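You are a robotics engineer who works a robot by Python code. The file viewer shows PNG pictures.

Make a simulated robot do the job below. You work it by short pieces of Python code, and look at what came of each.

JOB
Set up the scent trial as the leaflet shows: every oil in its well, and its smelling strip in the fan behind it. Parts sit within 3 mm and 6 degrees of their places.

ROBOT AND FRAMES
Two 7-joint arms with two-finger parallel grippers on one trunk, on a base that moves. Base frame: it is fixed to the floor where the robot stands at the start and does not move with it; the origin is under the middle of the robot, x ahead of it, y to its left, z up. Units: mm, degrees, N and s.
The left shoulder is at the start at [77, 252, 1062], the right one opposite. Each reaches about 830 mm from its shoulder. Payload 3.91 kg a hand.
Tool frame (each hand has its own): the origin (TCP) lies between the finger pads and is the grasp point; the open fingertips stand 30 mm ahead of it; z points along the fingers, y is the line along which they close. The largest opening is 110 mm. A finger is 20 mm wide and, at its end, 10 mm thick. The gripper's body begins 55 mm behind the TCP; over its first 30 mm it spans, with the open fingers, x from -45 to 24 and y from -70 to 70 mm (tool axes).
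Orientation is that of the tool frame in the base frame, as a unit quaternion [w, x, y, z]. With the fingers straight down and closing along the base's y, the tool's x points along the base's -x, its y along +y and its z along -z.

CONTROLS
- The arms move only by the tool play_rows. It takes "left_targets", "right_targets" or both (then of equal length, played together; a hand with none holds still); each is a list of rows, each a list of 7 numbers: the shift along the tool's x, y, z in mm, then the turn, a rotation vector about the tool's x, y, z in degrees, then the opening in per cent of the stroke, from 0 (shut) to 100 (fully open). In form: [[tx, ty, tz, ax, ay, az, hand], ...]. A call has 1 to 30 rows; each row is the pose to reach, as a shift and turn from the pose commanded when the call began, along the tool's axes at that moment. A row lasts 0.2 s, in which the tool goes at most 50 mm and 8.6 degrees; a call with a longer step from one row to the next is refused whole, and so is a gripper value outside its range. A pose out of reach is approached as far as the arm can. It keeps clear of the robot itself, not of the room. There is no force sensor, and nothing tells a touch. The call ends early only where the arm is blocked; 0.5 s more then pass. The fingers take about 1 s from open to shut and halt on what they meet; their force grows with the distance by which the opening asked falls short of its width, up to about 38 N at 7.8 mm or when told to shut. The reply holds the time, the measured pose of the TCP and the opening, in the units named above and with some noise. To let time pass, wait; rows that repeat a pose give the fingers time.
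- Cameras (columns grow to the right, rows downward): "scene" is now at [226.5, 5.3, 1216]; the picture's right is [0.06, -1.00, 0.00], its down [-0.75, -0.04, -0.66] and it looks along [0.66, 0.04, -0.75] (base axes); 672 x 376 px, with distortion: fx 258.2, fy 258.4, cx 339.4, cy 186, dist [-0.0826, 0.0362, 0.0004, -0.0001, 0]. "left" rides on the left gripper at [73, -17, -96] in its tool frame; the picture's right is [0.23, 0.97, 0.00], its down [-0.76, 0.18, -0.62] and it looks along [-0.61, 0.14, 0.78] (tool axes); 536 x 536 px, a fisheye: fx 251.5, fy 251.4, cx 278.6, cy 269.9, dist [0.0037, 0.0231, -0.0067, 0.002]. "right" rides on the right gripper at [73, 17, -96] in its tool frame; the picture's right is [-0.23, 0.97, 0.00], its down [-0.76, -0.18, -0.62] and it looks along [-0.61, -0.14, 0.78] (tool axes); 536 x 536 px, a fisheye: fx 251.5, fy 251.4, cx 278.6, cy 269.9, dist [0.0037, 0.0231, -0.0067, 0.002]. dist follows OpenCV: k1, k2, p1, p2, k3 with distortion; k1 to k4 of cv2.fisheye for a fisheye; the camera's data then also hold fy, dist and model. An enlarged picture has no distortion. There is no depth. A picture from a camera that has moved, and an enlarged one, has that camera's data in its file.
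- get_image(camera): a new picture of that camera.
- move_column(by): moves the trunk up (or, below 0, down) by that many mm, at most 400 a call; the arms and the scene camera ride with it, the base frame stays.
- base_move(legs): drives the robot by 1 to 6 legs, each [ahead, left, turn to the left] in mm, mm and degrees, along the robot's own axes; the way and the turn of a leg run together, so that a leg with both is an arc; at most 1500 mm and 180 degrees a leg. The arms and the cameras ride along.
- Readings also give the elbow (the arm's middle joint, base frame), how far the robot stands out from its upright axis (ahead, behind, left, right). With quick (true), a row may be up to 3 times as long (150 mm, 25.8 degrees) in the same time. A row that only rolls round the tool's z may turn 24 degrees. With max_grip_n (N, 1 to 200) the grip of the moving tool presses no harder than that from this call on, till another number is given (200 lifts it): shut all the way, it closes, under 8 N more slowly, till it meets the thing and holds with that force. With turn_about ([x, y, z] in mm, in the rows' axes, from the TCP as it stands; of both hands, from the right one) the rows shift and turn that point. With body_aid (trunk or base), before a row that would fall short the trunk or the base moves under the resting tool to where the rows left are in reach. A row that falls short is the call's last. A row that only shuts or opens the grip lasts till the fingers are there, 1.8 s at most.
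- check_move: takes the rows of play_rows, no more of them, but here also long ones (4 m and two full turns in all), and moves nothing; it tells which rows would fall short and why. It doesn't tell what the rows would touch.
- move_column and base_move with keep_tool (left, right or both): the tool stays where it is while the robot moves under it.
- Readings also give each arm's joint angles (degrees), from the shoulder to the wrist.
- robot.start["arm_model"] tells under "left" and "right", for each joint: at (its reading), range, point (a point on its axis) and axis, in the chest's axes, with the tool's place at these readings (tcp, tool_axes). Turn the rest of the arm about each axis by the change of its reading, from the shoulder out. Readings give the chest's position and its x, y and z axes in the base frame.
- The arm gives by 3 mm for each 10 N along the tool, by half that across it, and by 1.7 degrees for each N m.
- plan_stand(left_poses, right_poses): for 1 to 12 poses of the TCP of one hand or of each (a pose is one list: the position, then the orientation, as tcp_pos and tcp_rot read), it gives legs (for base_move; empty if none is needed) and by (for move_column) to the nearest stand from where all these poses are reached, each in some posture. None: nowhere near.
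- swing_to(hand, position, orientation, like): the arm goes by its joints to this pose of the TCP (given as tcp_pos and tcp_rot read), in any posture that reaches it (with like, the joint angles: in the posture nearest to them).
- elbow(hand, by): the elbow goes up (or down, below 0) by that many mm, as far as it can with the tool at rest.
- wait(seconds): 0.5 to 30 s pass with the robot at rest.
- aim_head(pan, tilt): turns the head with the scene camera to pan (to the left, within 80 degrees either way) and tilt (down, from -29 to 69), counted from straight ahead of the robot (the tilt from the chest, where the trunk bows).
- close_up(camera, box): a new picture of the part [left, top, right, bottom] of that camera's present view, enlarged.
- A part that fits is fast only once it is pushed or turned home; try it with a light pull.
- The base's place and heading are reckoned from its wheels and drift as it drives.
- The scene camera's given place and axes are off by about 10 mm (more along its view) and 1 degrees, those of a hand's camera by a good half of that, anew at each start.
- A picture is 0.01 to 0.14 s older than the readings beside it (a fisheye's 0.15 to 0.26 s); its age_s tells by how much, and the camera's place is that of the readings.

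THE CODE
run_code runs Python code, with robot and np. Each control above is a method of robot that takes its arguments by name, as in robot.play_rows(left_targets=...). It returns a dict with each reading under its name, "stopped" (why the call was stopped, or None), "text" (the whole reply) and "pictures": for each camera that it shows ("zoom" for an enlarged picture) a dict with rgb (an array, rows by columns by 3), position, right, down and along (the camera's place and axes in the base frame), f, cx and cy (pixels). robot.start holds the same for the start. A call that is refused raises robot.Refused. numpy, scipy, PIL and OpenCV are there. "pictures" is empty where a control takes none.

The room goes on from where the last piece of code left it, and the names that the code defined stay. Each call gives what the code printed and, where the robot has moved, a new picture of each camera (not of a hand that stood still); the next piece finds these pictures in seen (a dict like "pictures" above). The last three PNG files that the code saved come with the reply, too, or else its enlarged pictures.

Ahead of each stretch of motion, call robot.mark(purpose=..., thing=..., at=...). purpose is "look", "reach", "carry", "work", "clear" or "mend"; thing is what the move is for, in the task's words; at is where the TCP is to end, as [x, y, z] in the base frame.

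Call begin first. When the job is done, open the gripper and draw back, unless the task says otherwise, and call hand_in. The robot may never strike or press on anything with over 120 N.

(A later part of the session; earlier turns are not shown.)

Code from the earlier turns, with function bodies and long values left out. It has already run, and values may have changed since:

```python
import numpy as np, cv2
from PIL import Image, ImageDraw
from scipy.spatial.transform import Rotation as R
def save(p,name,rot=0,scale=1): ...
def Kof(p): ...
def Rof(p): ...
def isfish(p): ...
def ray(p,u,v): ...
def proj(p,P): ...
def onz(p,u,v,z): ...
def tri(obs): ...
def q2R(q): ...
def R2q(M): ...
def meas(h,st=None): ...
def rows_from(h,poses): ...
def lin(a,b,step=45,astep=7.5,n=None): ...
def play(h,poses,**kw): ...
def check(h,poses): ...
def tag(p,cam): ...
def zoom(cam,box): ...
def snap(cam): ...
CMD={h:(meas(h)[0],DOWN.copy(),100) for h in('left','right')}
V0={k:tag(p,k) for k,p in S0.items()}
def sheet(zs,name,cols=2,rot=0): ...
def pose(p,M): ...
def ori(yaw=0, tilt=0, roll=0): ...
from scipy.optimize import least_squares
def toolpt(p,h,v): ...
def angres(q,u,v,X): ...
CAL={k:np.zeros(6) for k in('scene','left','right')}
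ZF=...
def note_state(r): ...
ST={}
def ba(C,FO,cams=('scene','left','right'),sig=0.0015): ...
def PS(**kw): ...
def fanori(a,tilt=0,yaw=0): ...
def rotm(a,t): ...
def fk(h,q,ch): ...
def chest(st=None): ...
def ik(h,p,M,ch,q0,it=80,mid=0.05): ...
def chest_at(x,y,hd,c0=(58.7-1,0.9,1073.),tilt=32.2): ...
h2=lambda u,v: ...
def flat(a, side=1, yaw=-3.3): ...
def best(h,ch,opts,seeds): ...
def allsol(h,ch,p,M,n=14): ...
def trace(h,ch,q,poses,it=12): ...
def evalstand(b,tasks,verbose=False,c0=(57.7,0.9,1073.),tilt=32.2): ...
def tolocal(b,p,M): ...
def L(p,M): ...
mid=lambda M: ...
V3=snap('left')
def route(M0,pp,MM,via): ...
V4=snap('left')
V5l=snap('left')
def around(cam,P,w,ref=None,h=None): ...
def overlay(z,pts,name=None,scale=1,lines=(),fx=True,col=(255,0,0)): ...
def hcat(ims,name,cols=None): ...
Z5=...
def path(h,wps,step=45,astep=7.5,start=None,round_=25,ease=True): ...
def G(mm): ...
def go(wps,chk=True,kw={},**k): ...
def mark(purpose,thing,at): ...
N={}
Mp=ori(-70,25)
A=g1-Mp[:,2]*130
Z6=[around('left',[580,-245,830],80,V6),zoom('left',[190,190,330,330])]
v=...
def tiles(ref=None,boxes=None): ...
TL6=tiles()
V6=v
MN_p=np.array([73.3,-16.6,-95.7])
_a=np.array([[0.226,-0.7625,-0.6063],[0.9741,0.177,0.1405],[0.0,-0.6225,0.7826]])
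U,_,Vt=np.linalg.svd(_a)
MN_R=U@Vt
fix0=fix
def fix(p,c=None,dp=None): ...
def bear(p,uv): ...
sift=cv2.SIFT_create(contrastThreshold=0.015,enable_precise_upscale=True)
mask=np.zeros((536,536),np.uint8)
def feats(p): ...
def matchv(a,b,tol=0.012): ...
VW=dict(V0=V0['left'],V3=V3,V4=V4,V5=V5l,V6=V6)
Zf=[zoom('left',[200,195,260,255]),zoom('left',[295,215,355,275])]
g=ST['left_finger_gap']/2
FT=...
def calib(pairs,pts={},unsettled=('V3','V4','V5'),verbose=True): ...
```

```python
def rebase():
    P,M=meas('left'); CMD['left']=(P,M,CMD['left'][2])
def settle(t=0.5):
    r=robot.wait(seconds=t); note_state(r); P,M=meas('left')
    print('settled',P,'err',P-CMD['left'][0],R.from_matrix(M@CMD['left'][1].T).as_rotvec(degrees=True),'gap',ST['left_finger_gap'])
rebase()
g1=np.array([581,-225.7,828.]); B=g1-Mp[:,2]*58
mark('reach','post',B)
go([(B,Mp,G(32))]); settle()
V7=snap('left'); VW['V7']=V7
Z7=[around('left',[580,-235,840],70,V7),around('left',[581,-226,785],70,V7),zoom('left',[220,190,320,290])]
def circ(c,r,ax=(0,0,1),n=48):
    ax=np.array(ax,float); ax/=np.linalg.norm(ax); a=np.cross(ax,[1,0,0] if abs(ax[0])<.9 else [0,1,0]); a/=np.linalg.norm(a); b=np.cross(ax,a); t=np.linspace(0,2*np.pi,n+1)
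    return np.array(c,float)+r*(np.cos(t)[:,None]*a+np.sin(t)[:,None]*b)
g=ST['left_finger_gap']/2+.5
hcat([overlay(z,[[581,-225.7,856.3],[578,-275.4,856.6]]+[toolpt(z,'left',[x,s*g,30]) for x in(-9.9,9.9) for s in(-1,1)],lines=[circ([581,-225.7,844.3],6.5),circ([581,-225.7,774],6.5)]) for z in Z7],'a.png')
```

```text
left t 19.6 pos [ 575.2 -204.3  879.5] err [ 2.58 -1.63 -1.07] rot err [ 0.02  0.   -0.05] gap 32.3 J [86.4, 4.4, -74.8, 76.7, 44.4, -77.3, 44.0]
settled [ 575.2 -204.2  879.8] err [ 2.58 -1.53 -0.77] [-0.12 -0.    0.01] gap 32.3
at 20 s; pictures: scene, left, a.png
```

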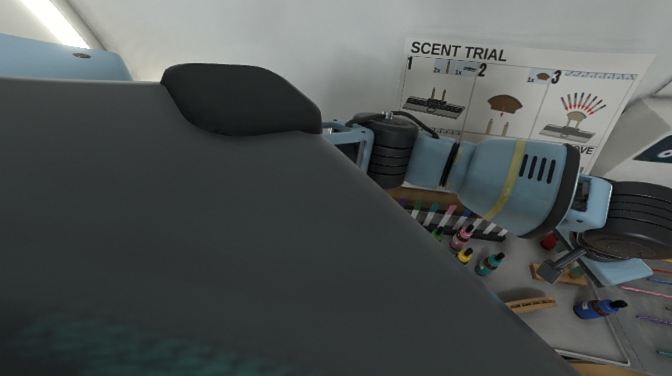

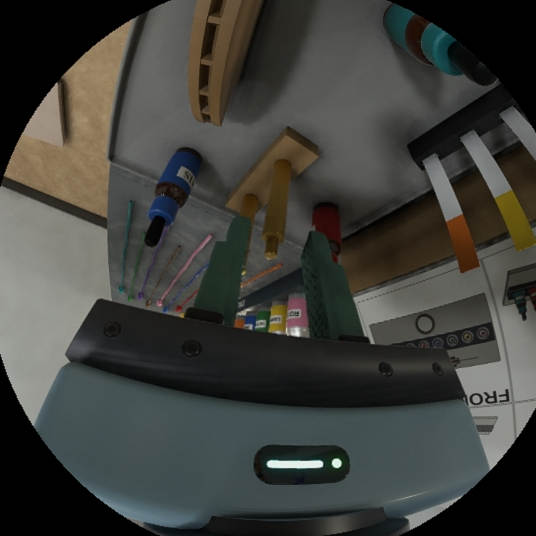

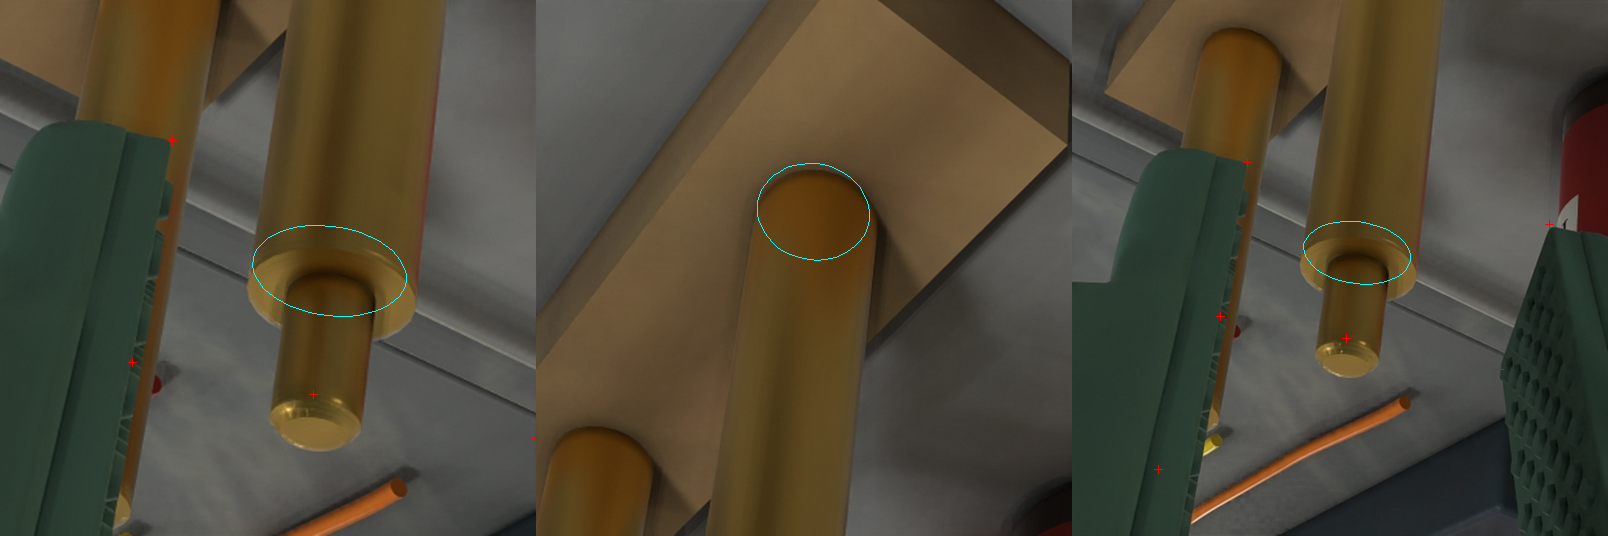

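```python
FT+=[(Z7[0],32.3,[10,-1],171,140),(Z7[2],32.3,[10,1],1552-1072,227),(Z7[2],32.3,[-10,1],1500-1072,374)]
N['post1']+=[(Z7[0],316,429)]
N['post1'][2]=(Z6[0],310,347); N['post2'][2]=(Z6[0],147,507)
for z in Z6: z['st']=V6['st']
N['hc']=[(Z5[0],467,118),(TL6[4],927-536,589-536),(Z7[1],1067-536,145)]
N['hc2']=[(Z5[0],249,320),(TL6[4],660-536,765-536),(Z7[2],1104-1072,91)]
x=calib([('V3','V4'),('V5','V6'),('V6','V7'),('V5','V7')])
x=calib([('V3','V4'),('V5','V6'),('V6','V7'),('V5','V7')])
for n in N:
    o=[(fix(p),u,v) for p,u,v in N[n] if p['cam']=='left']
    print(n,*tri(o),'| last two',*tri(o[-2:]),'| first two',*tri(o[:2]))
print(len(matchv(V6,V7)))
```

```text
cal [ 0.19 -1.7   0.78 -0.02  0.02  0.08  0.65 -0.01] sd [0.48 0.39 0.56 0.15 0.18 0.09 0.15 0.09] 
ep med 0.5461041885952578 277 fingers [-0.64  0.34  0.37 -0.6  -0.13 -0.43 -0.83  1.43  0.01  0.84  1.04 -0.49  0.33  1.14  0.18  0.43 -0.47 -0.68  0.12 -2.03]
V3 [ 0.36  0.34 -0.    0.05  0.01 -0.07]
V4 [-0.36 -0.34  0.   -0.06  0.01  0.07]
V5 [-0.77  0.62 -0.22  0.1   0.02  0.02]
V6 [ 0.25 -0.15  0.12 -0.03 -0.06  0.05]
V7 [-0.18  0.1  -0.1   0.01  0.05 -0.06]
cal [ 0.08 -1.78  0.77 -0.05  0.06  0.09  0.65 -0.  ] sd [0.48 0.39 0.56 0.15 0.18 0.09 0.15 0.09] 
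ep med 0.5481568229625496 278 fingers [-0.67  0.34  0.32 -0.57 -0.15 -0.44 -0.89  1.39  0.04  0.85  1.08 -0.49  0.33  1.12  0.22  0.45 -0.43 -0.67  0.13 -2.04]
V3 [ 0.36  0.36 -0.    0.05  0.01 -0.07]
V4 [-0.36 -0.36  0.   -0.07  0.01  0.07]
V5 [-0.71  0.66 -0.21  0.09  0.04  0.03]
V6 [ 0.25 -0.16  0.12 -0.03 -0.06  0.05]
V7 [-0.19  0.11 -0.1   0.01  0.05 -0.06]
post1 [ 581.02 -225.14  858.84] [0.8, 1.5, 0.8] | last two [ 577.37 -218.3   864.23] [0.4, 0.4] | first two [ 582.28 -229.22  853.2 ] [0.4, 0.4]
post2 [ 578.98 -279.16  854.55] [0.6, 0.6] | last two [ 578.98 -279.16  854.55] [0.6, 0.6] | first two [ 578.98 -279.16  854.55] [0.6, 0.6]
hc [ 598.14 -201.92  773.76] [0.6, 1.2, 0.8] | last two [ 590.55 -191.66  791.59] [0.2, 0.2] | first two [ 599.53 -205.2   766.64] [0.4, 0.4]
hc2 [ 562.7  -301.59  773.83] [0.7, 1.1, 0.8] | last two [ 560.09 -291.01  783.57] [0.2, 0.2] | first two [ 563.51 -306.3   767.47] [0.3, 0.3]
80
at 20 s; pictures: none, as the robot has not moved
```

```python
for n,v in VW.items():
    q=fix(v,np.zeros(6)); print(n,'given-cam minus tcp-cam',v['position']-q['position'],R.from_matrix(Rof(v)@Rof(q).T).as_rotvec(degrees=True), 'fk-tcp',fk('left',v['st']['left_joint angles'],chest(v['st']))[0]-meas('left',v['st'])[0],v['st']['chest position'],v['st']['robot x, y, heading'])
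def relpose(a,b):
    m=matchv(a,b); qa,qb=fix(a),fix(b); t0=qb['position']-qa['position']; L=np.linalg.norm(t0); t0/=L
    e1=np.cross(t0,[1,0,0]); e1/=np.linalg.norm(e1); e2=np.cross(t0,e1)
    def f(x):
        da=m[:,0]@Rof(qa).T; db=m[:,1]@(R.from_rotvec(x[:3],degrees=True).as_matrix()@Rof(qb)).T; t=t0+(e1*x[3]+e2*x[4])/L; t/=np.linalg.norm(t)
        na=np.cross(t,da); nb=np.cross(t,db); return (na*db).sum(1)/np.sqrt((na**2).sum(1)+(nb**2).sum(1))/0.0008
    s=least_squares(f,np.zeros(5),loss='cauchy'); print(len(m),'rot',s.x[:3],'t',e1*s.x[3]+e2*s.x[4],'sd',np.sqrt(np.diag(np.linalg.inv(s.jac.T@s.jac))),np.median(np.abs(s.fun)))
relpose(V5l,V6); relpose(V6,V7); relpose(V5l,V7); relpose(V3,V4)
# zoom against fisheye consistency
for z,v in[(TL6[4],V6),(Z7[1],V7),(TL6[6],V6)]:
    H,W=536,536; uu,vv=np.meshgrid(np.arange(W),np.arange(H)); d=bear(z,np.c_[uu.ravel(),vv.ravel()])
    uv=cv2.fisheye.projectPoints(d[None],np.zeros(3),np.zeros(3),Kof(v),np.array(v['dist'],float))[0][0].reshape(H,W,2).astype(np.float32)
    a=cv2.cvtColor(cv2.remap(v['rgb'],uv[...,0],uv[...,1],cv2.INTER_CUBIC),cv2.COLOR_RGB2GRAY).astype(np.float32); b_=cv2.GaussianBlur(cv2.cvtColor(z['rgb'],cv2.COLOR_RGB2GRAY).astype(np.float32),(0,0),2.5)
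    w=cv2.findTransformECC(b_,a,np.eye(2,3,dtype=np.float32),cv2.MOTION_AFFINE)[1]; print(z['f'],np.round(w,4).tolist(),w@[268,268,1]-268)
```

```text
V0 given-cam minus tcp-cam [-0.04  1.25  0.45] [-0.06  0.06 -0.06] fk-tcp [-1.93  1.29  0.7 ] [58.7, 0.2, 1073.0] [1.0, -0.7, -0.3]
V3 given-cam minus tcp-cam [ 0.52  1.15 -1.18] [-0.   -0.15 -0.08] fk-tcp [-0.23 -0.4   0.1 ] [59.4, 0.1, 1074.1] [1.0, -0.7, -0.3]
V4 given-cam minus tcp-cam [ 0.01 -0.24 -0.41] [-0.08 -0.04  0.21] fk-tcp [-0.24 -0.3   1.56] [34.6, 0.6, 1185.0] [1.0, -0.7, -0.3]
V5 given-cam minus tcp-cam [-0.91  1.61 -1.19] [-0.04 -0.07  0.15] fk-tcp [-0.52  0.62 -1.39] [241.4, 220.0, 1182.8] [217.0, 244.7, -45.9]
V6 given-cam minus tcp-cam [ 1.28  0.11 -0.61] [-0.08 -0.13  0.15] fk-tcp [-0.15 -0.92 -0.17] [241.3, 220.1, 1183.1] [217.0, 244.7, -45.9]
V7 given-cam minus tcp-cam [1.17 1.24 0.15] [-0.01  0.11  0.03] fk-tcp [ 0.54 -0.19 -0.95] [241.3, 220.1, 1183.2] [217.0, 244.7, -45.9]
77 rot [-0.14 -0.15 -0.01] t [ 0.73 -0.72  0.08] sd [0.16 0.12 0.11 0.86 0.5 ] 0.651374428369806
80 rot [ 0.01  0.16 -0.16] t [-0.29  0.48 -0.25] sd [0.08 0.09 0.05 0.19 0.33] 0.5437840395250788
29 rot [-0.35  0.32 -0.21] t [ 1.98 -0.59  0.04] sd [0.2  0.14 0.09 0.49 0.56] 0.671486815121732
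92 rot [-0.63 -0.62  0.19] t [-4.98  2.34  0.01] sd [0.29 0.3  0.03 1.79 2.  ] 0.8154217678909772
897.4 [[0.9998999834060669, 9.999999747378752e-05, -1.770400047302246], [-0.0003000000142492354, 0.9965000152587891, 0.2459000051021576]] [-1.77 -0.77]
1627.9 [[1.0056999921798706, 0.0019000000320374966, -4.116099834442139], [-0.0038999998942017555, 1.0037000179290771, 1.1365000009536743]] [-2.08  1.07]
492.4 [[0.9922000169754028, -0.000699999975040555, 0.3544999957084656], [0.00019999999494757503, 0.9984999895095825, -0.46399998664855957]] [-1.92 -0.8 ]
at 20 s; pictures: none, as the robot has not moved
```

```python
top1=onz(fix(Z7[0]),316,429,858.6); print(top1)
rebase(); g1=np.array([top1[0],top1[1],829.])
mark('reach','post',g1)
go([(g1,Mp,G(28))],step=35); settle()
P,M=meas('left'); print('post in tool',M.T@(g1-P))
Z8=[zoom('left',[235,150,325,240]),zoom('left',[220,250,320,350])]; V8=snap('left')
ax=lambda c,z0,z1:[[c[0],c[1],z0],[c[0],c[1],z1]]
hcat([overlay(z,[top1],lines=[circ([*top1[:2],846.6],7),circ([*top1[:2],774],7)]) for z in Z8],'a.png')
```

```text
[ 582.14 -226.87  858.6 ]
left t 21.2 pos [ 578.7 -224.9  828.7] err [-3.44  1.97 -0.3 ] rot err [ 0.37  0.06 -0.07] gap 28.4 J [84.3, -0.4, -77.0, 64.1, 43.4, -69.3, 40.3]
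settled [ 578.7 -224.8  828.7] err [-3.44  2.07 -0.3 ] [ 0.37  0.06 -0.07] gap 28.4
post in tool [-2.96  2.53  1.03]
at 22 s; pictures: scene, left, a.png
```

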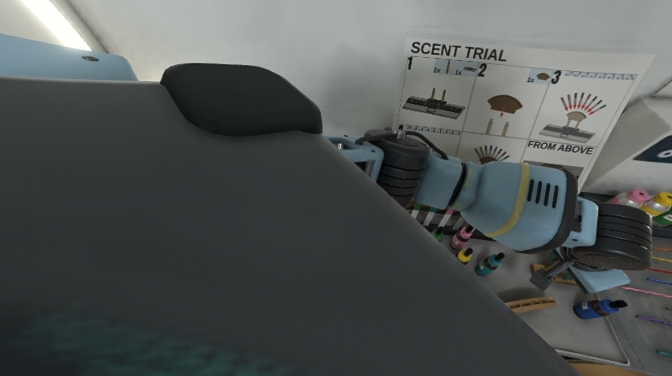

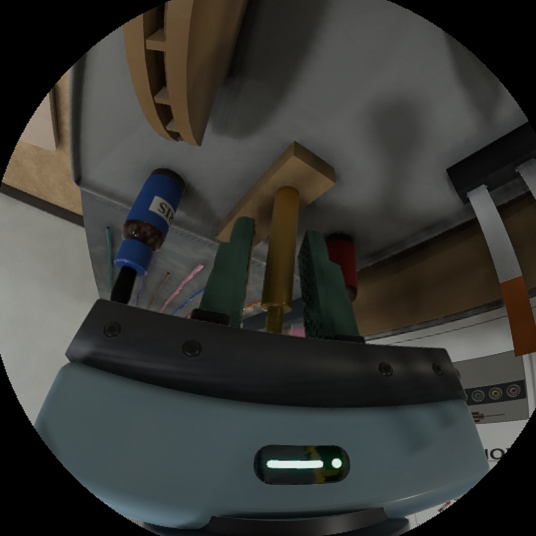

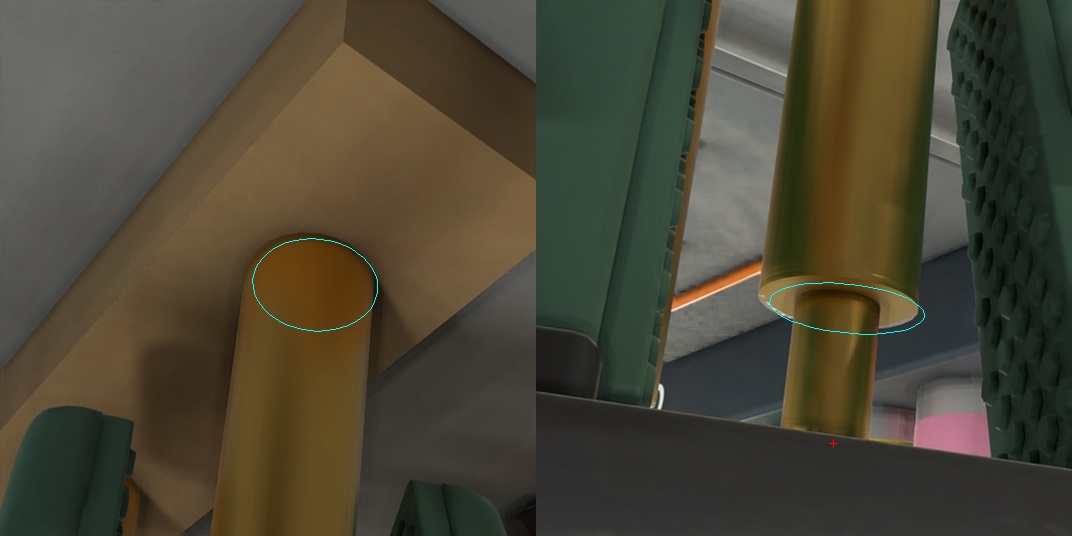

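```python
def nudge(d,g=None,dr=None,n=1,**kw):
    p,M,g0=CMD['left']; M2=M if dr is None else R.from_rotvec(dr,degrees=True).as_matrix()@M
    return play('left',lin(CMD['left'],(p+np.array(d,float),M2,g0 if g is None else g),n=n),**kw)
P0,M=meas('left')
# post centre from the shoulder's outline in this picture
c=onz(fix(Z8[1]),840-536,301,846.6); cb=onz(fix(Z8[0]),310,280,774); print(c,cb)
d=M@[0,2.0,0]+np.array([0.3,-1.0,0]); print('ask',d)
nudge(d,G(20)); print('got',meas('left')[0]-P0); settle(); print('got',meas('left')[0]-P0)
```

```text
[ 580.42 -225.24  846.6 ] [ 581.1  -226.34  774.  ]
ask [ 2.18 -0.32  0.  ]
left t 22.3 pos [ 583.  -226.4  828.9] err [-1.32  0.79 -0.1 ] rot err [ 0.37  0.06 -0.07] gap 20.2 J [84.4, -0.4, -76.8, 63.7, 43.5, -69.1, 39.8]
got [ 4.3 -1.6  0.2]
settled [ 583.  -226.4  829. ] err [-1.32  0.79 -0.  ] [ 0.37  0.06 -0.07] gap 20.2
got [ 4.3 -1.6  0.3]
at 23 s; pictures: scene, left
```

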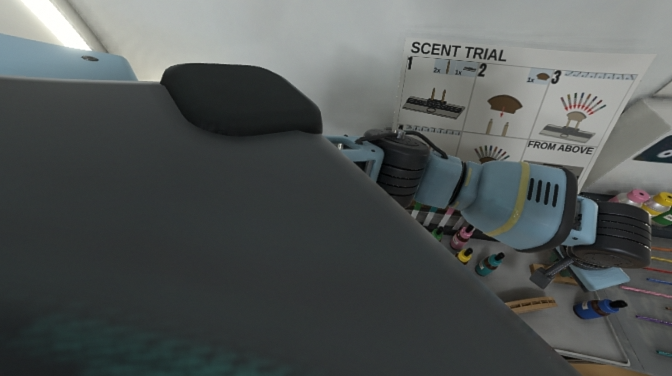

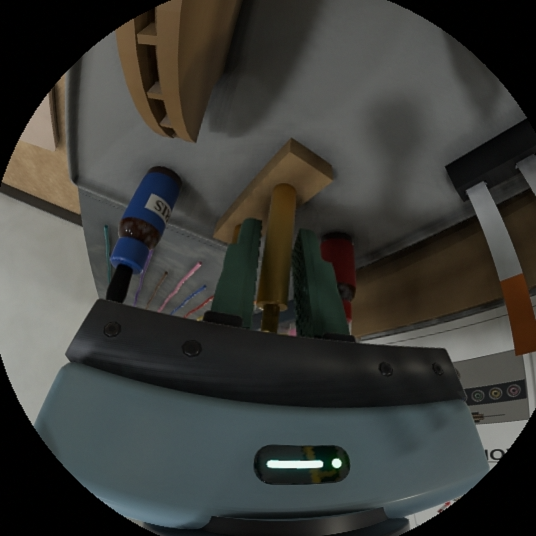

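```python
Z9=[zoom('left',[235,150,325,240]),zoom('left',[220,250,320,350])]; V9=snap('left')
hcat([overlay(z,[],lines=[circ(c,7),circ(cb,7)]) for z in Z8+Z9],'a.png',2)
print(V8['position'],V9['position'],fix(V8)['position'],fix(V9)['position'])
print(fk('left',V9['st']['left_joint angles'],chest(V9['st']))[0]-fk('left',V8['st']['left_joint angles'],chest(V8['st']))[0])
```

```text
[ 528.5 -129.5  883.9] [ 530.9 -131.5  884.8] [ 526.56 -130.29  883.18] [ 530.86 -131.89  883.48]
[ 1.81 -1.21  0.58]
at 23 s; pictures: a.png
```

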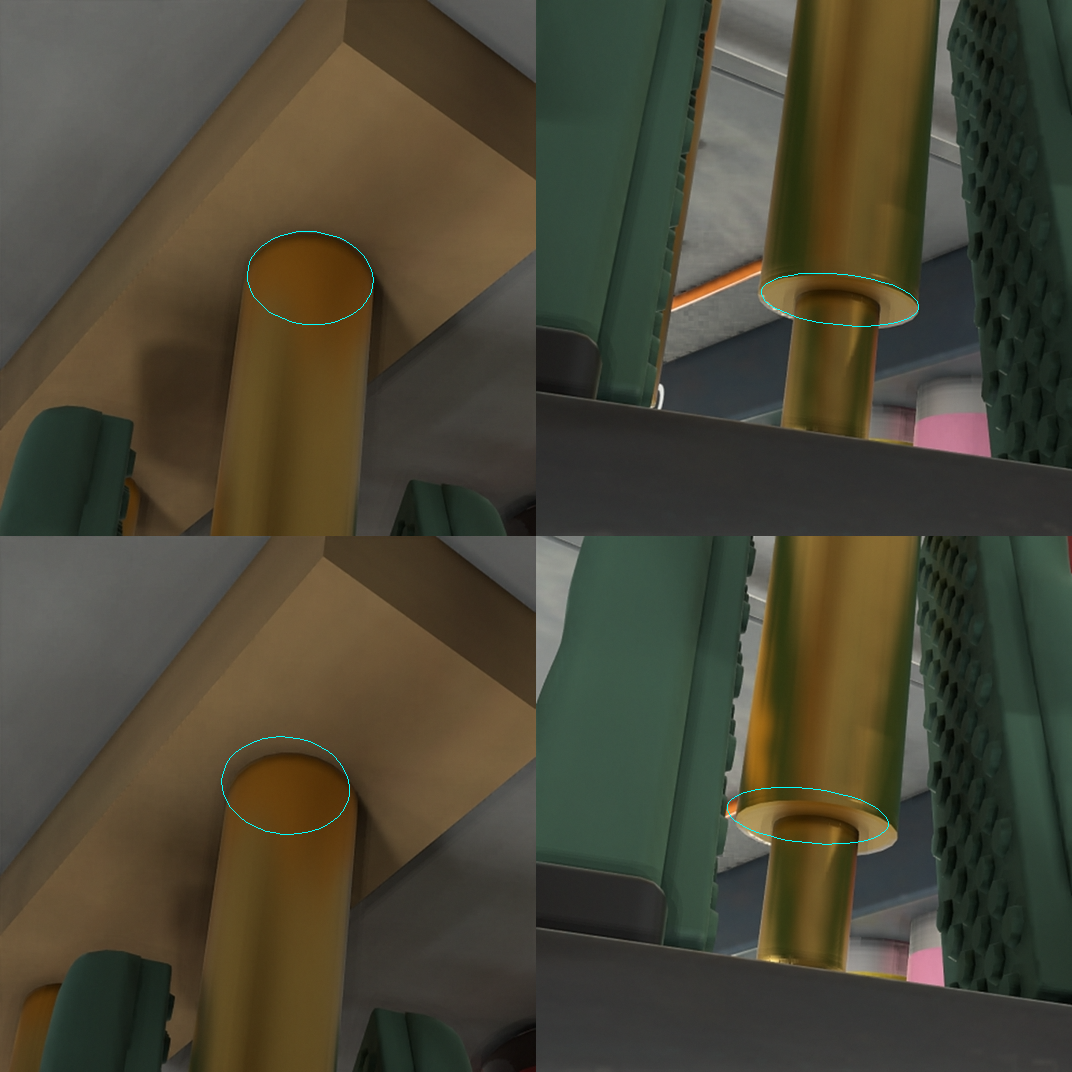

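```python
def H(p,M): T=np.eye(4); T[:3,:3]=M; T[:3,3]=p; return T
inv=np.linalg.inv
T5=H([596.2,-130.0,1119.8],q2R([0.212,0.545,0.798,-0.146]))
T6=H(A,Mp); T7=T6@inv(H(*meas('left',V6['st'])))@H(B,Mp); T8=T7@inv(H(*meas('left',V7['st'])))@H(g1,Mp); T9=T8@inv(H(g1,Mp))@H(*CMD['left'][:2])
Ts=dict(V5=T5,V6=T6,V7=T7,V8=T8,V9=T9); VW.update(V8=V8,V9=V9)
for n,T in Ts.items():
    P,M=meas('left',VW[n]['st']); v=VW[n]; v.pop('pose',None); q=fix(v,np.zeros(6)); Pc=v['position']-q['position']+P
    print(n,'tcp-cmd',P-T[:3,3],R.from_matrix(M@T[:3,:3].T).as_rotvec(degrees=True),'cam-cmd',Pc-T[:3,3],'fk-cmd',fk('left',v['st']['left_joint angles'],chest(v['st']))[0]-T[:3,3])
for n,zs in dict(V5=[Z5[0],Z5[2]],V6=TL6+Z6+Zf,V7=Z7,V8=Z8,V9=Z9).items():
    for z in zs+[VW[n]]: z['pose']=(Ts[n][:3,3],Ts[n][:3,:3])
N['hc']=[(Z5[0],467,118),(TL6[4],927-536,589-536),(Z7[1],1067-536,145)]
N['hc3']=[(TL6[1],825-536,492),(Z7[1],0,0)][:1]+[(Z8[0],345,43),(Z9[0],323,558-536)]
N['post1']=[(Z5[0],345,319),(TL6[4],794-536,853-536),(Z7[0],316,429)]; N['post2']=[(Z5[0],271,444),(TL6[4],696-536,950-536)]
N['sh1']=[(Z5[0],351,291),(TL6[4],799-536,814-536),(Z7[0],332,295),(Z8[1],839-536,302),(Z9[1],816-536,827-536)]
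for n in N: print(n,*tri([(fix(p),u,v) for p,u,v in N[n]]))
relpose(V5l,V6); relpose(V6,V7); relpose(V7,V8)
```

```text
V5 tcp-cmd [0.7 1.1 0.4] [-0.09  0.06 -0.02] cam-cmd [-0.21  2.71 -0.79] fk-cmd [ 0.18  1.72 -0.99]
V6 tcp-cmd [-0.21  2.57  1.38] [-0.16  0.13 -0.09] cam-cmd [1.07 2.68 0.77] fk-cmd [-0.36  1.65  1.21]
V7 tcp-cmd [2.16 0.83 0.68] [-0.28  0.13 -0.08] cam-cmd [3.33 2.06 0.83] fk-cmd [ 2.7   0.63 -0.27]
V8 tcp-cmd [-1.42  2.63  0.48] [ 0.09  0.19 -0.15] cam-cmd [ 0.36  3.48 -0.74] fk-cmd [-0.23  2.84 -0.02]
V9 tcp-cmd [0.7  1.35 0.77] [ 0.09  0.19 -0.15] cam-cmd [0.58 1.8  0.15] fk-cmd [-0.6   1.94  0.56]
post1 [ 580.84 -226.91  857.31] [0.8, 0.6, 1.2]
post2 [ 578.98 -278.13  855.44] [0.1, 0.1]
hc [ 598.56 -204.34  770.02] [0.1, 0.1, 0.0]
hc2 [ 562.45 -303.58  771.52] [0.9, 0.6, 1.4]
hc3 [ 565.79 -197.46  781.3 ] [0.4, 0.2, 0.3]
sh1 [ 579.99 -225.16  846.75] [1.0, 0.5, 1.2, 0.5, 0.3]
77 rot [-0.18 -0.05 -0.04] t [ 0.09  0.56 -0.18] sd [0.17 0.12 0.11 0.87 0.5 ] 0.5916989736555602
74 rot [-0.1   0.13 -0.15] t [ 1.89 -0.24  0.3 ] sd [0.07 0.09 0.05 0.18 0.32] 0.5139670309745825
24 rot [ 0.41 -0.41  0.5 ] t [-2.28 -0.14 -0.25] sd [0.19 0.13 0.12 0.39 0.42] 1.0217621319628172
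at 23 s; pictures: none, as the robot has not moved
```

```python
open('/workdir/e.py','w').write('''
from scipy.ndimage import map_coordinates, gaussian_filter
def intool(z):
    q=dict(z); q['pose']=(np.zeros(3),np.eye(3)); return fix(q)
def prep(z,s=1.0):
    k='g%g'%s
    if k not in z: z[k]=gaussian_filter(np.log(z['rgb'].astype(float)+12),(s,s,0))
    return z[k]
def pj(q,P):
    c=(np.asarray(P,float)-q['position'])@Rof(q); return np.stack([c[...,0]/c[...,2]*q['f']+q['cx'],c[...,1]/c[...,2]*q['f']+q['cy']],-1)
def search(z,uv,nrm,w,pol=0,s=1.0):
    """strongest edge along the normal within +-w px; pol +1: brighter along the normal"""
    g=prep(z,s); t=np.arange(-w-1,w+1.01,0.5); tg=np.c_[-nrm[:,1],nrm[:,0]]; prof=0
    for o in(-2,-1,0,1,2):
        xy=uv[:,None]+t[None,:,None]*nrm[:,None]+o*tg[:,None]
        prof=prof+np.stack([map_coordinates(g[...,c],[xy[...,1],xy[...,0]],order=1,mode='nearest') for c in range(3)],-1)/5
    d=prof[:,2:]-prof[:,:-2]; t=t[1:-1]
    m=np.linalg.norm(d,axis=2) if pol==0 else np.maximum(0,pol*d.sum(2))/1.73
    i=np.clip((m*(1-0.3*(t/w)**2)).argmax(1),1,len(t)-2); k=np.arange(len(uv)); a,b,c=m[k,i-1],m[k,i],m[k,i+1]
    off=t[i]+0.5*np.clip(0.5*(a-c)/np.minimum(a-2*b+c,-1e-9),-1,1)
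    H_,W_=g.shape[:2]; ok=(uv[:,0]>3)&(uv[:,0]<W_-4)&(uv[:,1]>3)&(uv[:,1]<H_-4)
    return uv+off[:,None]*nrm,b*ok
def efit(model,x0,sig,ws=(10,5,3),thr=0.03,s=1.0):
    """model(x)-> list of (z,q,pts3d,pol); pts3d an ordered curve"""
    x=np.array(x0,float); x0=x.copy(); sig=np.array(sig,float)
    for w in ws:
        E=[]
        for z,q,P,pol in model(x):
            uv=pj(q,P); t=np.gradient(uv,axis=0); t/=np.linalg.norm(t,axis=1)[:,None]+1e-9; n=np.c_[t[:,1],-t[:,0]]
            e,m=search(z,uv,n,w,pol,s); E.append((e,n,m>thr))
        def f(x):
            r=[((pj(q,P)-e)*n).sum(1)[ok] for (z,q,P,pol),(e,n,ok) in zip(model(x),E)]; r=np.concatenate(r)/0.7; c=max(1,w/4)
            return np.r_[np.sign(r)*c*np.sqrt(np.log1p((r/c)**2)),(x-x0)/sig]
        o=least_squares(f,x,x_scale=np.minimum(sig,1)); x=o.x
    r=o.fun[:-len(x)]; sd=np.sqrt(np.diag(np.linalg.inv(o.jac.T@o.jac)))
    return x,dict(n=len(r),med=float(np.median(np.abs(r))*0.7) if len(r) else -1,sd=sd,E=E)
def drawfit(model,x,info=None,scale=1):
    ims={}
    for k,(z,q,P,pol) in enumerate(model(x)):
        if id(z) not in ims: ims[id(z)]=Image.fromarray(z['rgb']).resize((int(z['rgb'].shape[1]*scale),int(z['rgb'].shape[0]*scale)),Image.LANCZOS)
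        d=ImageDraw.Draw(ims[id(z)])
        for u,v in (pj(q,P)+.5)*scale-.5: d.ellipse([u-.6,v-.6,u+.6,v+.6],fill=(0,255,255))
    return list(ims.values())
def seg(a,b,n=20): return np.linspace(np.array(a,float),np.array(b,float),n)
def cylsil(q,c,a,r,s0,s1,n=25):
    """two silhouette lines of a cylinder"""
    v=q['position']-c; v=v-(v@a)*a; D=np.linalg.norm(v); v/=D; w=np.cross(a,v); co=r/D; si=np.sqrt(1-co*co)
    return [seg(c+r*(co*v+k*si*w)+s0*a,c+r*(co*v+k*si*w)+s1*a,n) for k in(1,-1)]
def arc(q,c,a,r,a0=-80,a1=80,n=25):
    """arc of a circle; angle 0 faces the camera"""
    v=q['position']-c; v=v-(v@a)*a; v/=np.linalg.norm(v); w=np.cross(a,v); t=np.radians(np.linspace(a0,a1,n))
    return c+r*(np.cos(t)[:,None]*v+np.sin(t)[:,None]*w)
''')
exec(open('/workdir/e.py').read())
def upv(ax,ay): return R.from_euler('xy',[ax,ay],degrees=True).as_matrix()@np.array([np.sin(np.radians(-25)),0,-np.cos(np.radians(25))])
def postmodel(zs,rad=7.,lo=(-68,-30),hi=(-25,-3)):
    qs=[intool(z) for z in zs]
    def m(x):
        c=x[:3]; a=upv(x[3],x[4]); o=[]
        o+=[(zs[0],qs[0],s,0) for s in cylsil(qs[0],c,a,rad,*lo)]
        o+=[(zs[1],qs[1],s,0) for s in cylsil(qs[1],c,a,rad,*hi)]
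        o+=[(zs[1],qs[1],arc(qs[1],c,a,rad,100,135,8),0),(zs[1],qs[1],arc(qs[1],c,a,rad,-135,-100,8),0)]
        return o
    return m
for zz in(Z8,Z9):
    P,M=zz[0]['pose']; o,d=ray(intool(zz[1]),*((839-536,302) if zz is Z8 else (816-536,291))); c0=o+d*108
    m=postmodel(zz); x,i=efit(m,[*c0,0,0],[5,5,5,1,1],ws=(14,7,3)); a=upv(*x[3:]); print(x,i['med'],i['n'],i['sd'],'axis at z=0',x[:3]-a*x[2]/a[2])
hcat(drawfit(m,x),'a.png')
```

```text
[ -7.88   1.15 -16.78   0.13   0.52] 0.15449719883885557 105 [0.16 0.04 0.13 0.06 0.31] axis at z=0 [0.13 1.11 0.  ]
[ -6.57  -1.06 -17.24   0.12   0.54] 0.17989854946450545 108 [0.17 0.04 0.13 0.06 0.31] axis at z=0 [ 1.67 -1.09  0.  ]
at 23 s; pictures: a.png
```

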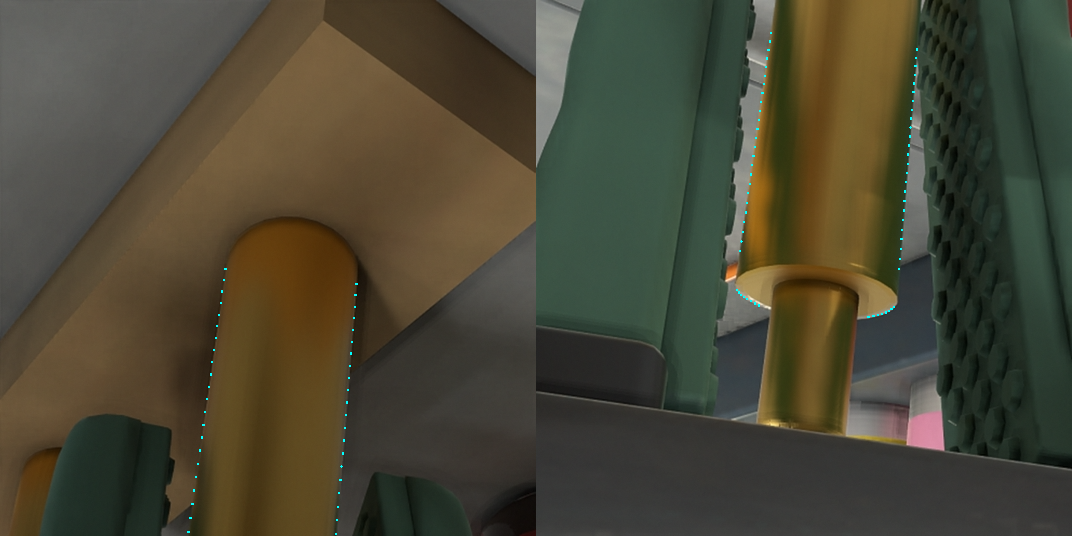

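```python
CMD['left']=(T9[:3,3].copy(),T9[:3,:3].copy(),CMD['left'][2])
# bring my record of the commanded pose onto the mean of the readings
off=np.array([0.7,1.9,0.35]); CMD['left']=(CMD['left'][0]+off,R.from_rotvec([-0.07,0.13,-0.1],degrees=True).as_matrix()@CMD['left'][1],CMD['left'][2])
def tag(p,cam):
    p=dict(p); p['cam']=cam; p['st']=dict(ST)
    if cam=='left': p['pose']=(CMD['left'][0].copy(),CMD['left'][1].copy())
    return p
def grip(g,**kw):
    p,M,_=CMD['left']; return play('left',[(p,M,g)],**kw)
M=CMD['left'][1]
mark('reach','post',CMD['left'][0]+M@[0,-1,0])
nudge(M@[0,-1.0,0],0,n=1); grip(0)
Za=[zoom('left',[235,150,325,240]),zoom('left',[220,250,320,350])]
m=postmodel(Za); x,i=efit(m,[-6.5,0,-17.2,0,.5],[5,5,5,1,1],ws=(14,7,3)); print(x,i['med'],i['n'])
mark('carry','post',CMD['left'][0]+[0,0,35])
go([(CMD['left'][0]+[0,0,35],M,0)],step=20)
Zb=[zoom('left',[240,140,330,230]),zoom('left',[220,250,320,350])]
m=postmodel(Zb); x,i=efit(m,x,[5,5,5,1,1],ws=(14,7,3)); print(x,i['med'],i['n'])
hcat(drawfit(m,x),'a.png')
```

```text
left t 23.4 pos [ 582.6 -225.6  828. ] err [ 0.54  0.59 -0.58] rot err [ 0.16  0.06 -0.05] gap 12.9 J [84.3, -0.4, -76.9, 63.8, 43.4, -69.1, 40.0]
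left t 23.7 pos [ 582.4 -225.5  828. ] err [ 0.34  0.69 -0.58] rot err [ 0.09 -0.03 -0.03] gap 12.9 J [84.3, -0.4, -76.9, 63.8, 43.4, -69.1, 40.0]
[ -6.54   0.06 -17.21   0.06   0.65] 0.30281440836399937 93
left t 24.7 pos [ 580.3 -224.8  863.2] err [-1.76  1.39 -0.38] rot err [ 0.16  0.06 -0.05] gap 12.9 J [86.6, 0.4, -75.0, 67.5, 44.7, -73.5, 40.4]
[ -6.92   0.21 -16.46   0.14   0.93] 0.3700621138988125 83
at 25 s; pictures: scene, left, a.png
```

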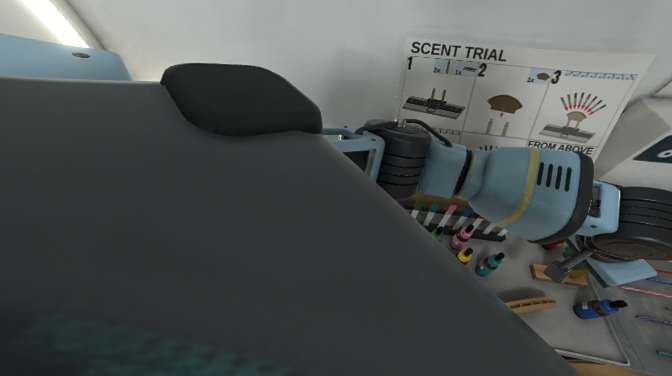

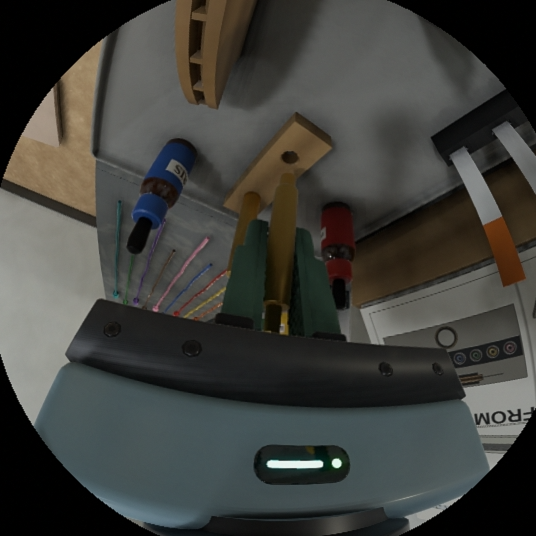

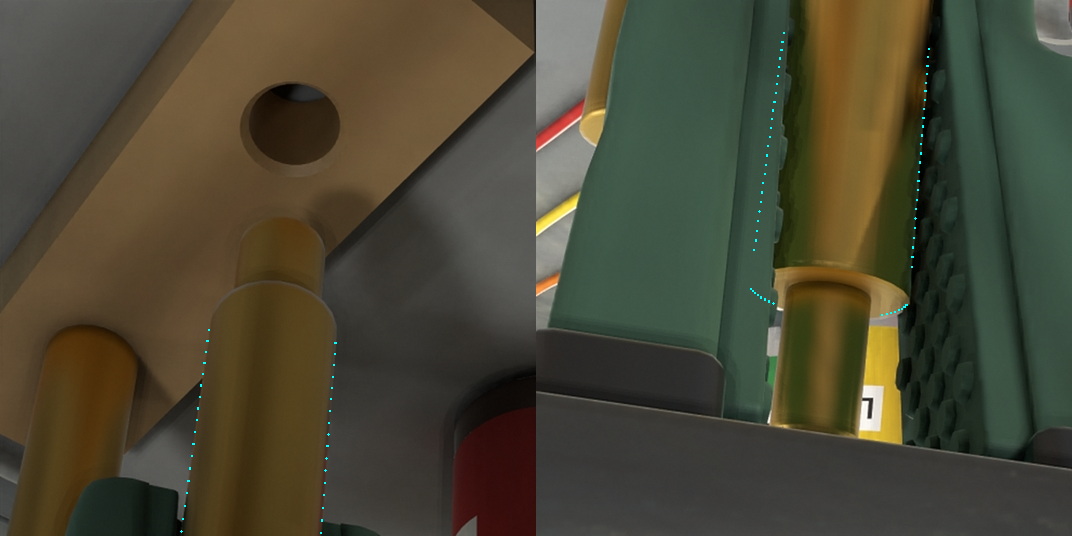

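```python
xp1=np.array([-6.54,0.06,-17.21,0.06,0.65])
Mh=ori(-15,25)
W1=np.array([815,430,935.])
mark('carry','post',W1)
r=go([([585,-215,950],ori(-70,25),0),([720,60,975],ori(-60,25),0),([805,300,960],ori(-38,25),0),(W1,ori(-28,25),0)],round_=70)
Va=snap('left'); save(Va,'a.png',scale=2)
```

```text
left t 29.0 pos [813.5 432.5 938. ] err [-1.5  2.5  3. ] rot err [ 0.33 -0.32 -0.  ] gap 12.8 J [69.0, 121.3, -78.2, 130.0, 68.7, -35.5, 43.8]
at 29 s; pictures: scene, left, a.png
```

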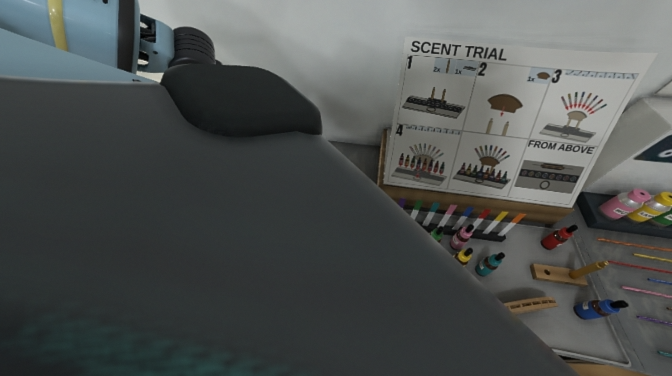

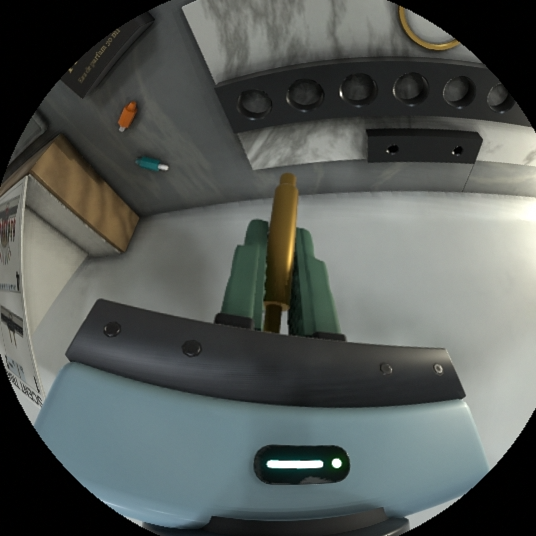

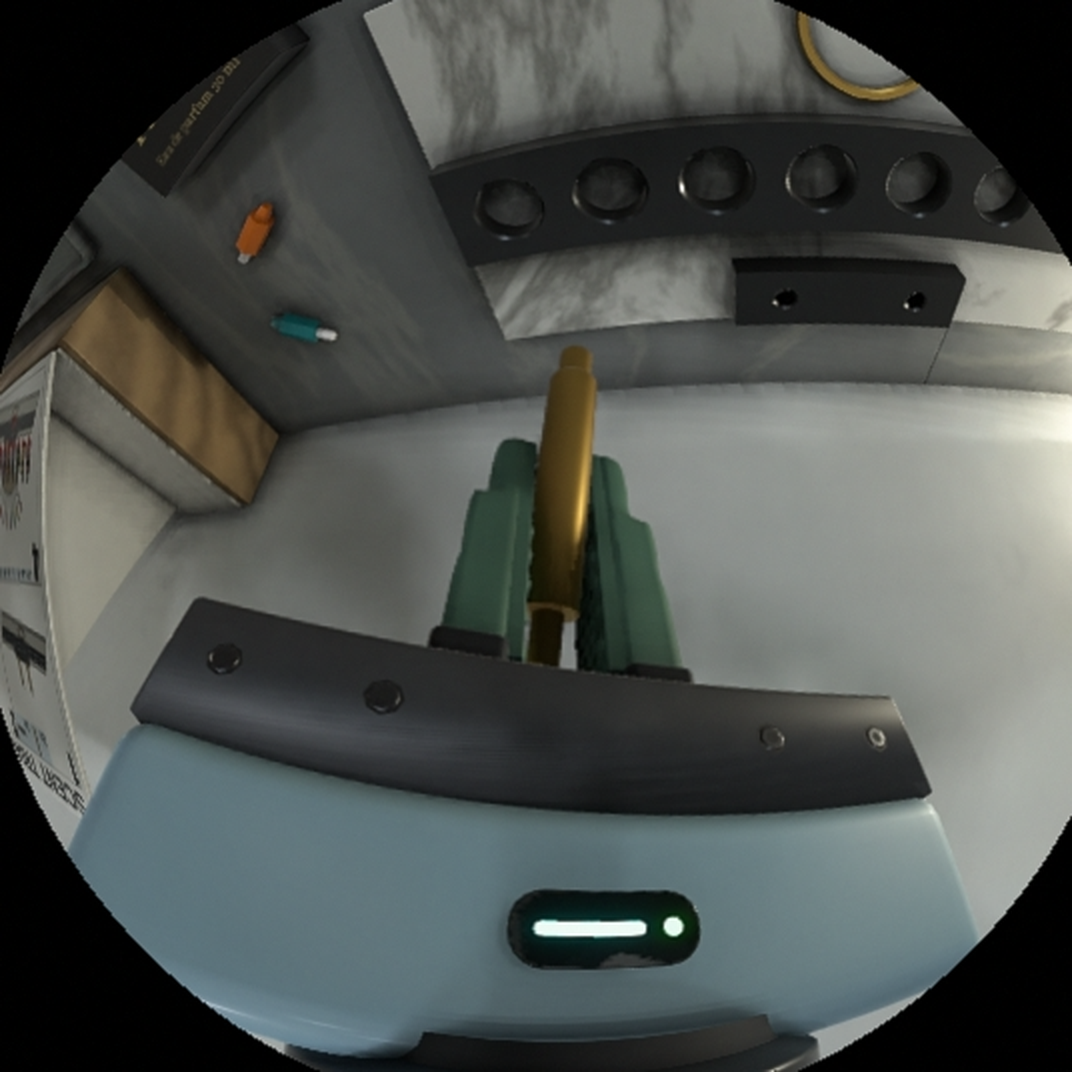

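```python
Va=snap('left'); VW['Va']=Va
ZSa=[zoom('left',b) for b in([360,115,490,185],[205,70,330,180],[325,55,440,130],[255,160,320,225])]
q=fix(Va)
for nm,uv,z in[('hR',(785,297),780),('hL',(914,300),780),('w8',(509,208),780),('w7',(610,190),780),('w6',(716,180),780),('w5',(822,178),780),('w4',(918,184),780),('wall',(500,396),756),('wall',(800,382),756),('BR',(505,339),764),('FR',(364,14),764)]:
    print(nm,onz(q,uv[0]/2-.25,uv[1]/2-.25,z))
def postlow(z,rad=7.):
    q=intool(z)
    def m(x):
        c=x[:3]; a=upv(x[3],x[4]); L,Lp,rp=x[5:8]; o=[]
        o+=[(z,q,s,0) for s in cylsil(q,c,a,rad,-L+2,-38)]
        o+=[(z,q,s,0) for s in cylsil(q,c,a,rp,-L-Lp+2,-L-7,6)]
        o+=[(z,q,arc(q,c-a*L,a,rad,-80,80),0),(z,q,arc(q,c-a*(L+Lp),a,rp,-70,70),0)]
        return o
    return m
m=postlow(ZSa[3]); x,i=efit(m,[*xp1,70,13,5],[.3,.3,.3,.3,.3,5,5,1],ws=(16,8,3)); print(x,i['med'],i['sd'])
hcat([overlay(z,[]) for z in ZSa[:3]]+drawfit(m,x),'a.png',2)
```

```text
hR [864.61 515.98 780.  ]
hL [867.26 585.75 780.  ]
w8 [797.15 398.63 780.  ]
w7 [798.75 442.67 780.  ]
w6 [800.48 486.56 780.  ]
w5 [801.98 531.39 780.  ]
w4 [803.66 575.57 780.  ]
wall [935.9  337.18 756.  ]
wall [949.65 535.34 756.  ]
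BR [882.55 362.43 764.  ]
FR [695.42 370.34 764.  ]
[ -7.16  -0.01 -16.92  -0.34  -0.04  71.23  11.93   5.04] 0.3416794433750916 [0.24 0.06 0.29 0.06 0.22 0.36 0.07 0.02]
at 29 s; pictures: a.png
```

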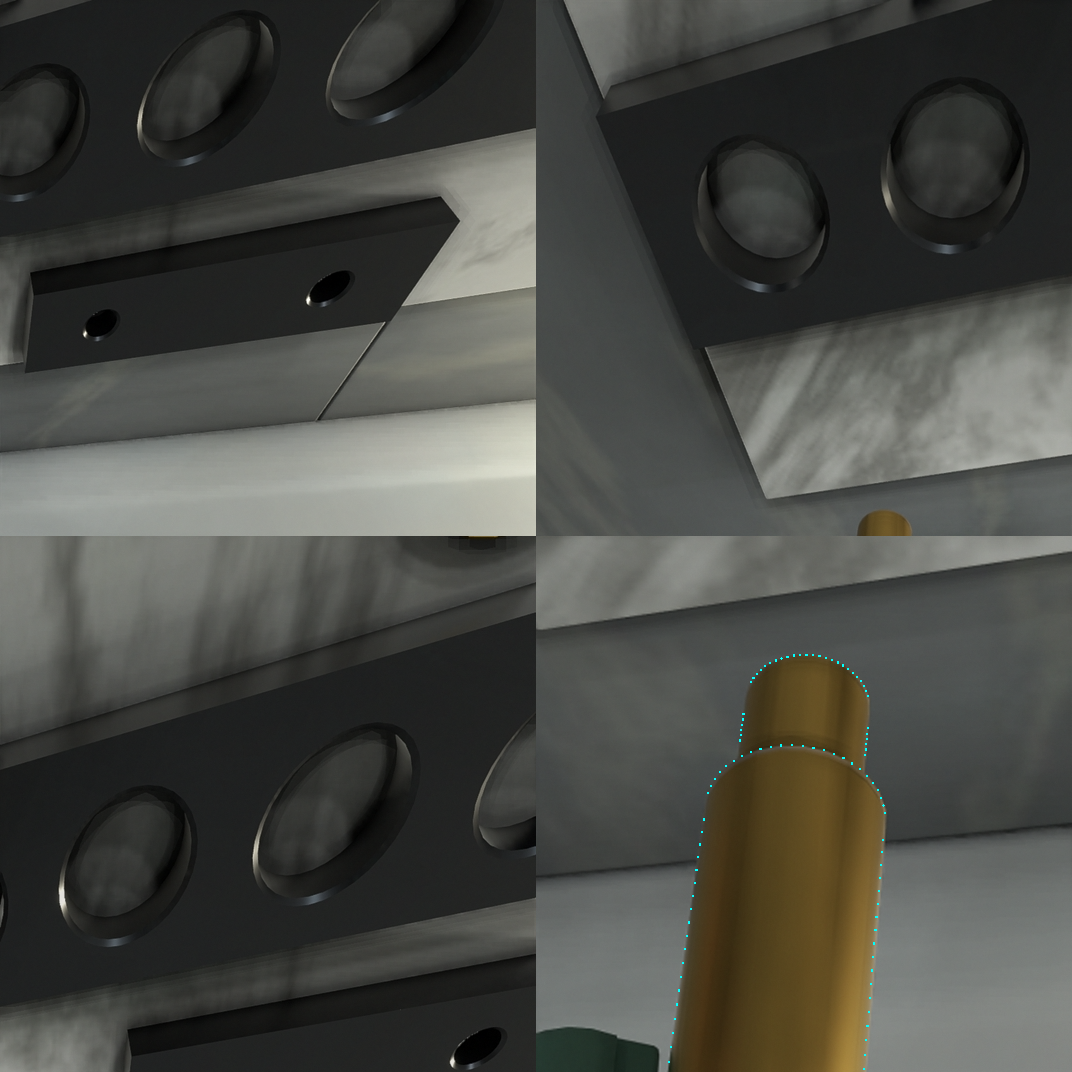

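```python
xpost=x.copy(); a=upv(x[3],x[4]); tip=x[:3]-a*(x[5]+x[6]); print(tip, Mh@a)
def align(M,a,to=(0,0,1)):
    v=M@a; w=np.cross(v,to); return R.from_rotvec(w/max(1e-9,np.linalg.norm(w))*np.arcsin(np.linalg.norm(w))).as_matrix()@M
Mh=ori(-15,25)
hov=np.array([867.3,585.8,793])-Mh@tip; print(hov)
mark('carry','post',hov)
go([(hov+[-5,-25,35],Mh,0),(hov,Mh,0)],round_=40)
```

```text
[27.93  0.44 58.48] [-0.   -0.01  1.  ]
[867.77 585.21 857.81]
left t 30.6 pos [868.  583.  857.1] err [ 0.23 -2.21 -0.71] rot err [ 0.06 -0.05 -0.17] gap 12.8 J [65.9, 116.9, -95.9, 103.9, 86.9, -15.0, 25.1]
at 31 s; pictures: scene, left
```

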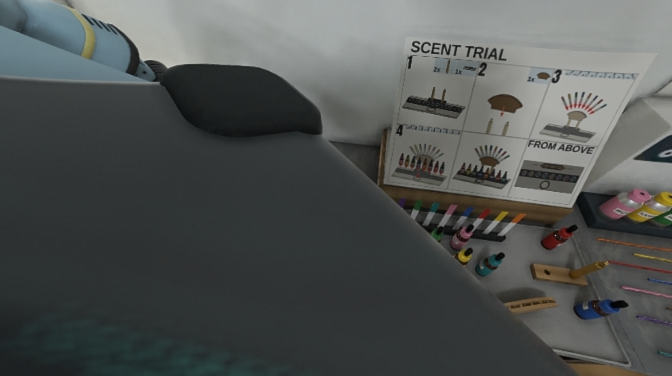

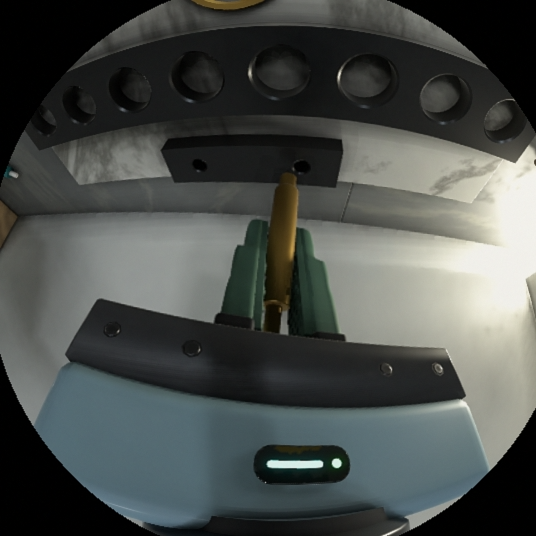

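```python
Vb=snap('left'); VW['Vb']=Vb
ZSb=[around('left',[867,586,785],60,Vb),around('left',[866,550,780],130,Vb),around('left',[802,550,780],130,Vb),around('left',[806,640,780],130,Vb)]
hcat([overlay(z,[[864.6,516,780],[867.3,585.8,780],[802,531.4,780],[803.7,575.6,780]]) for z in ZSb],'a.png',2)
```

```text
at 31 s; pictures: a.png
```

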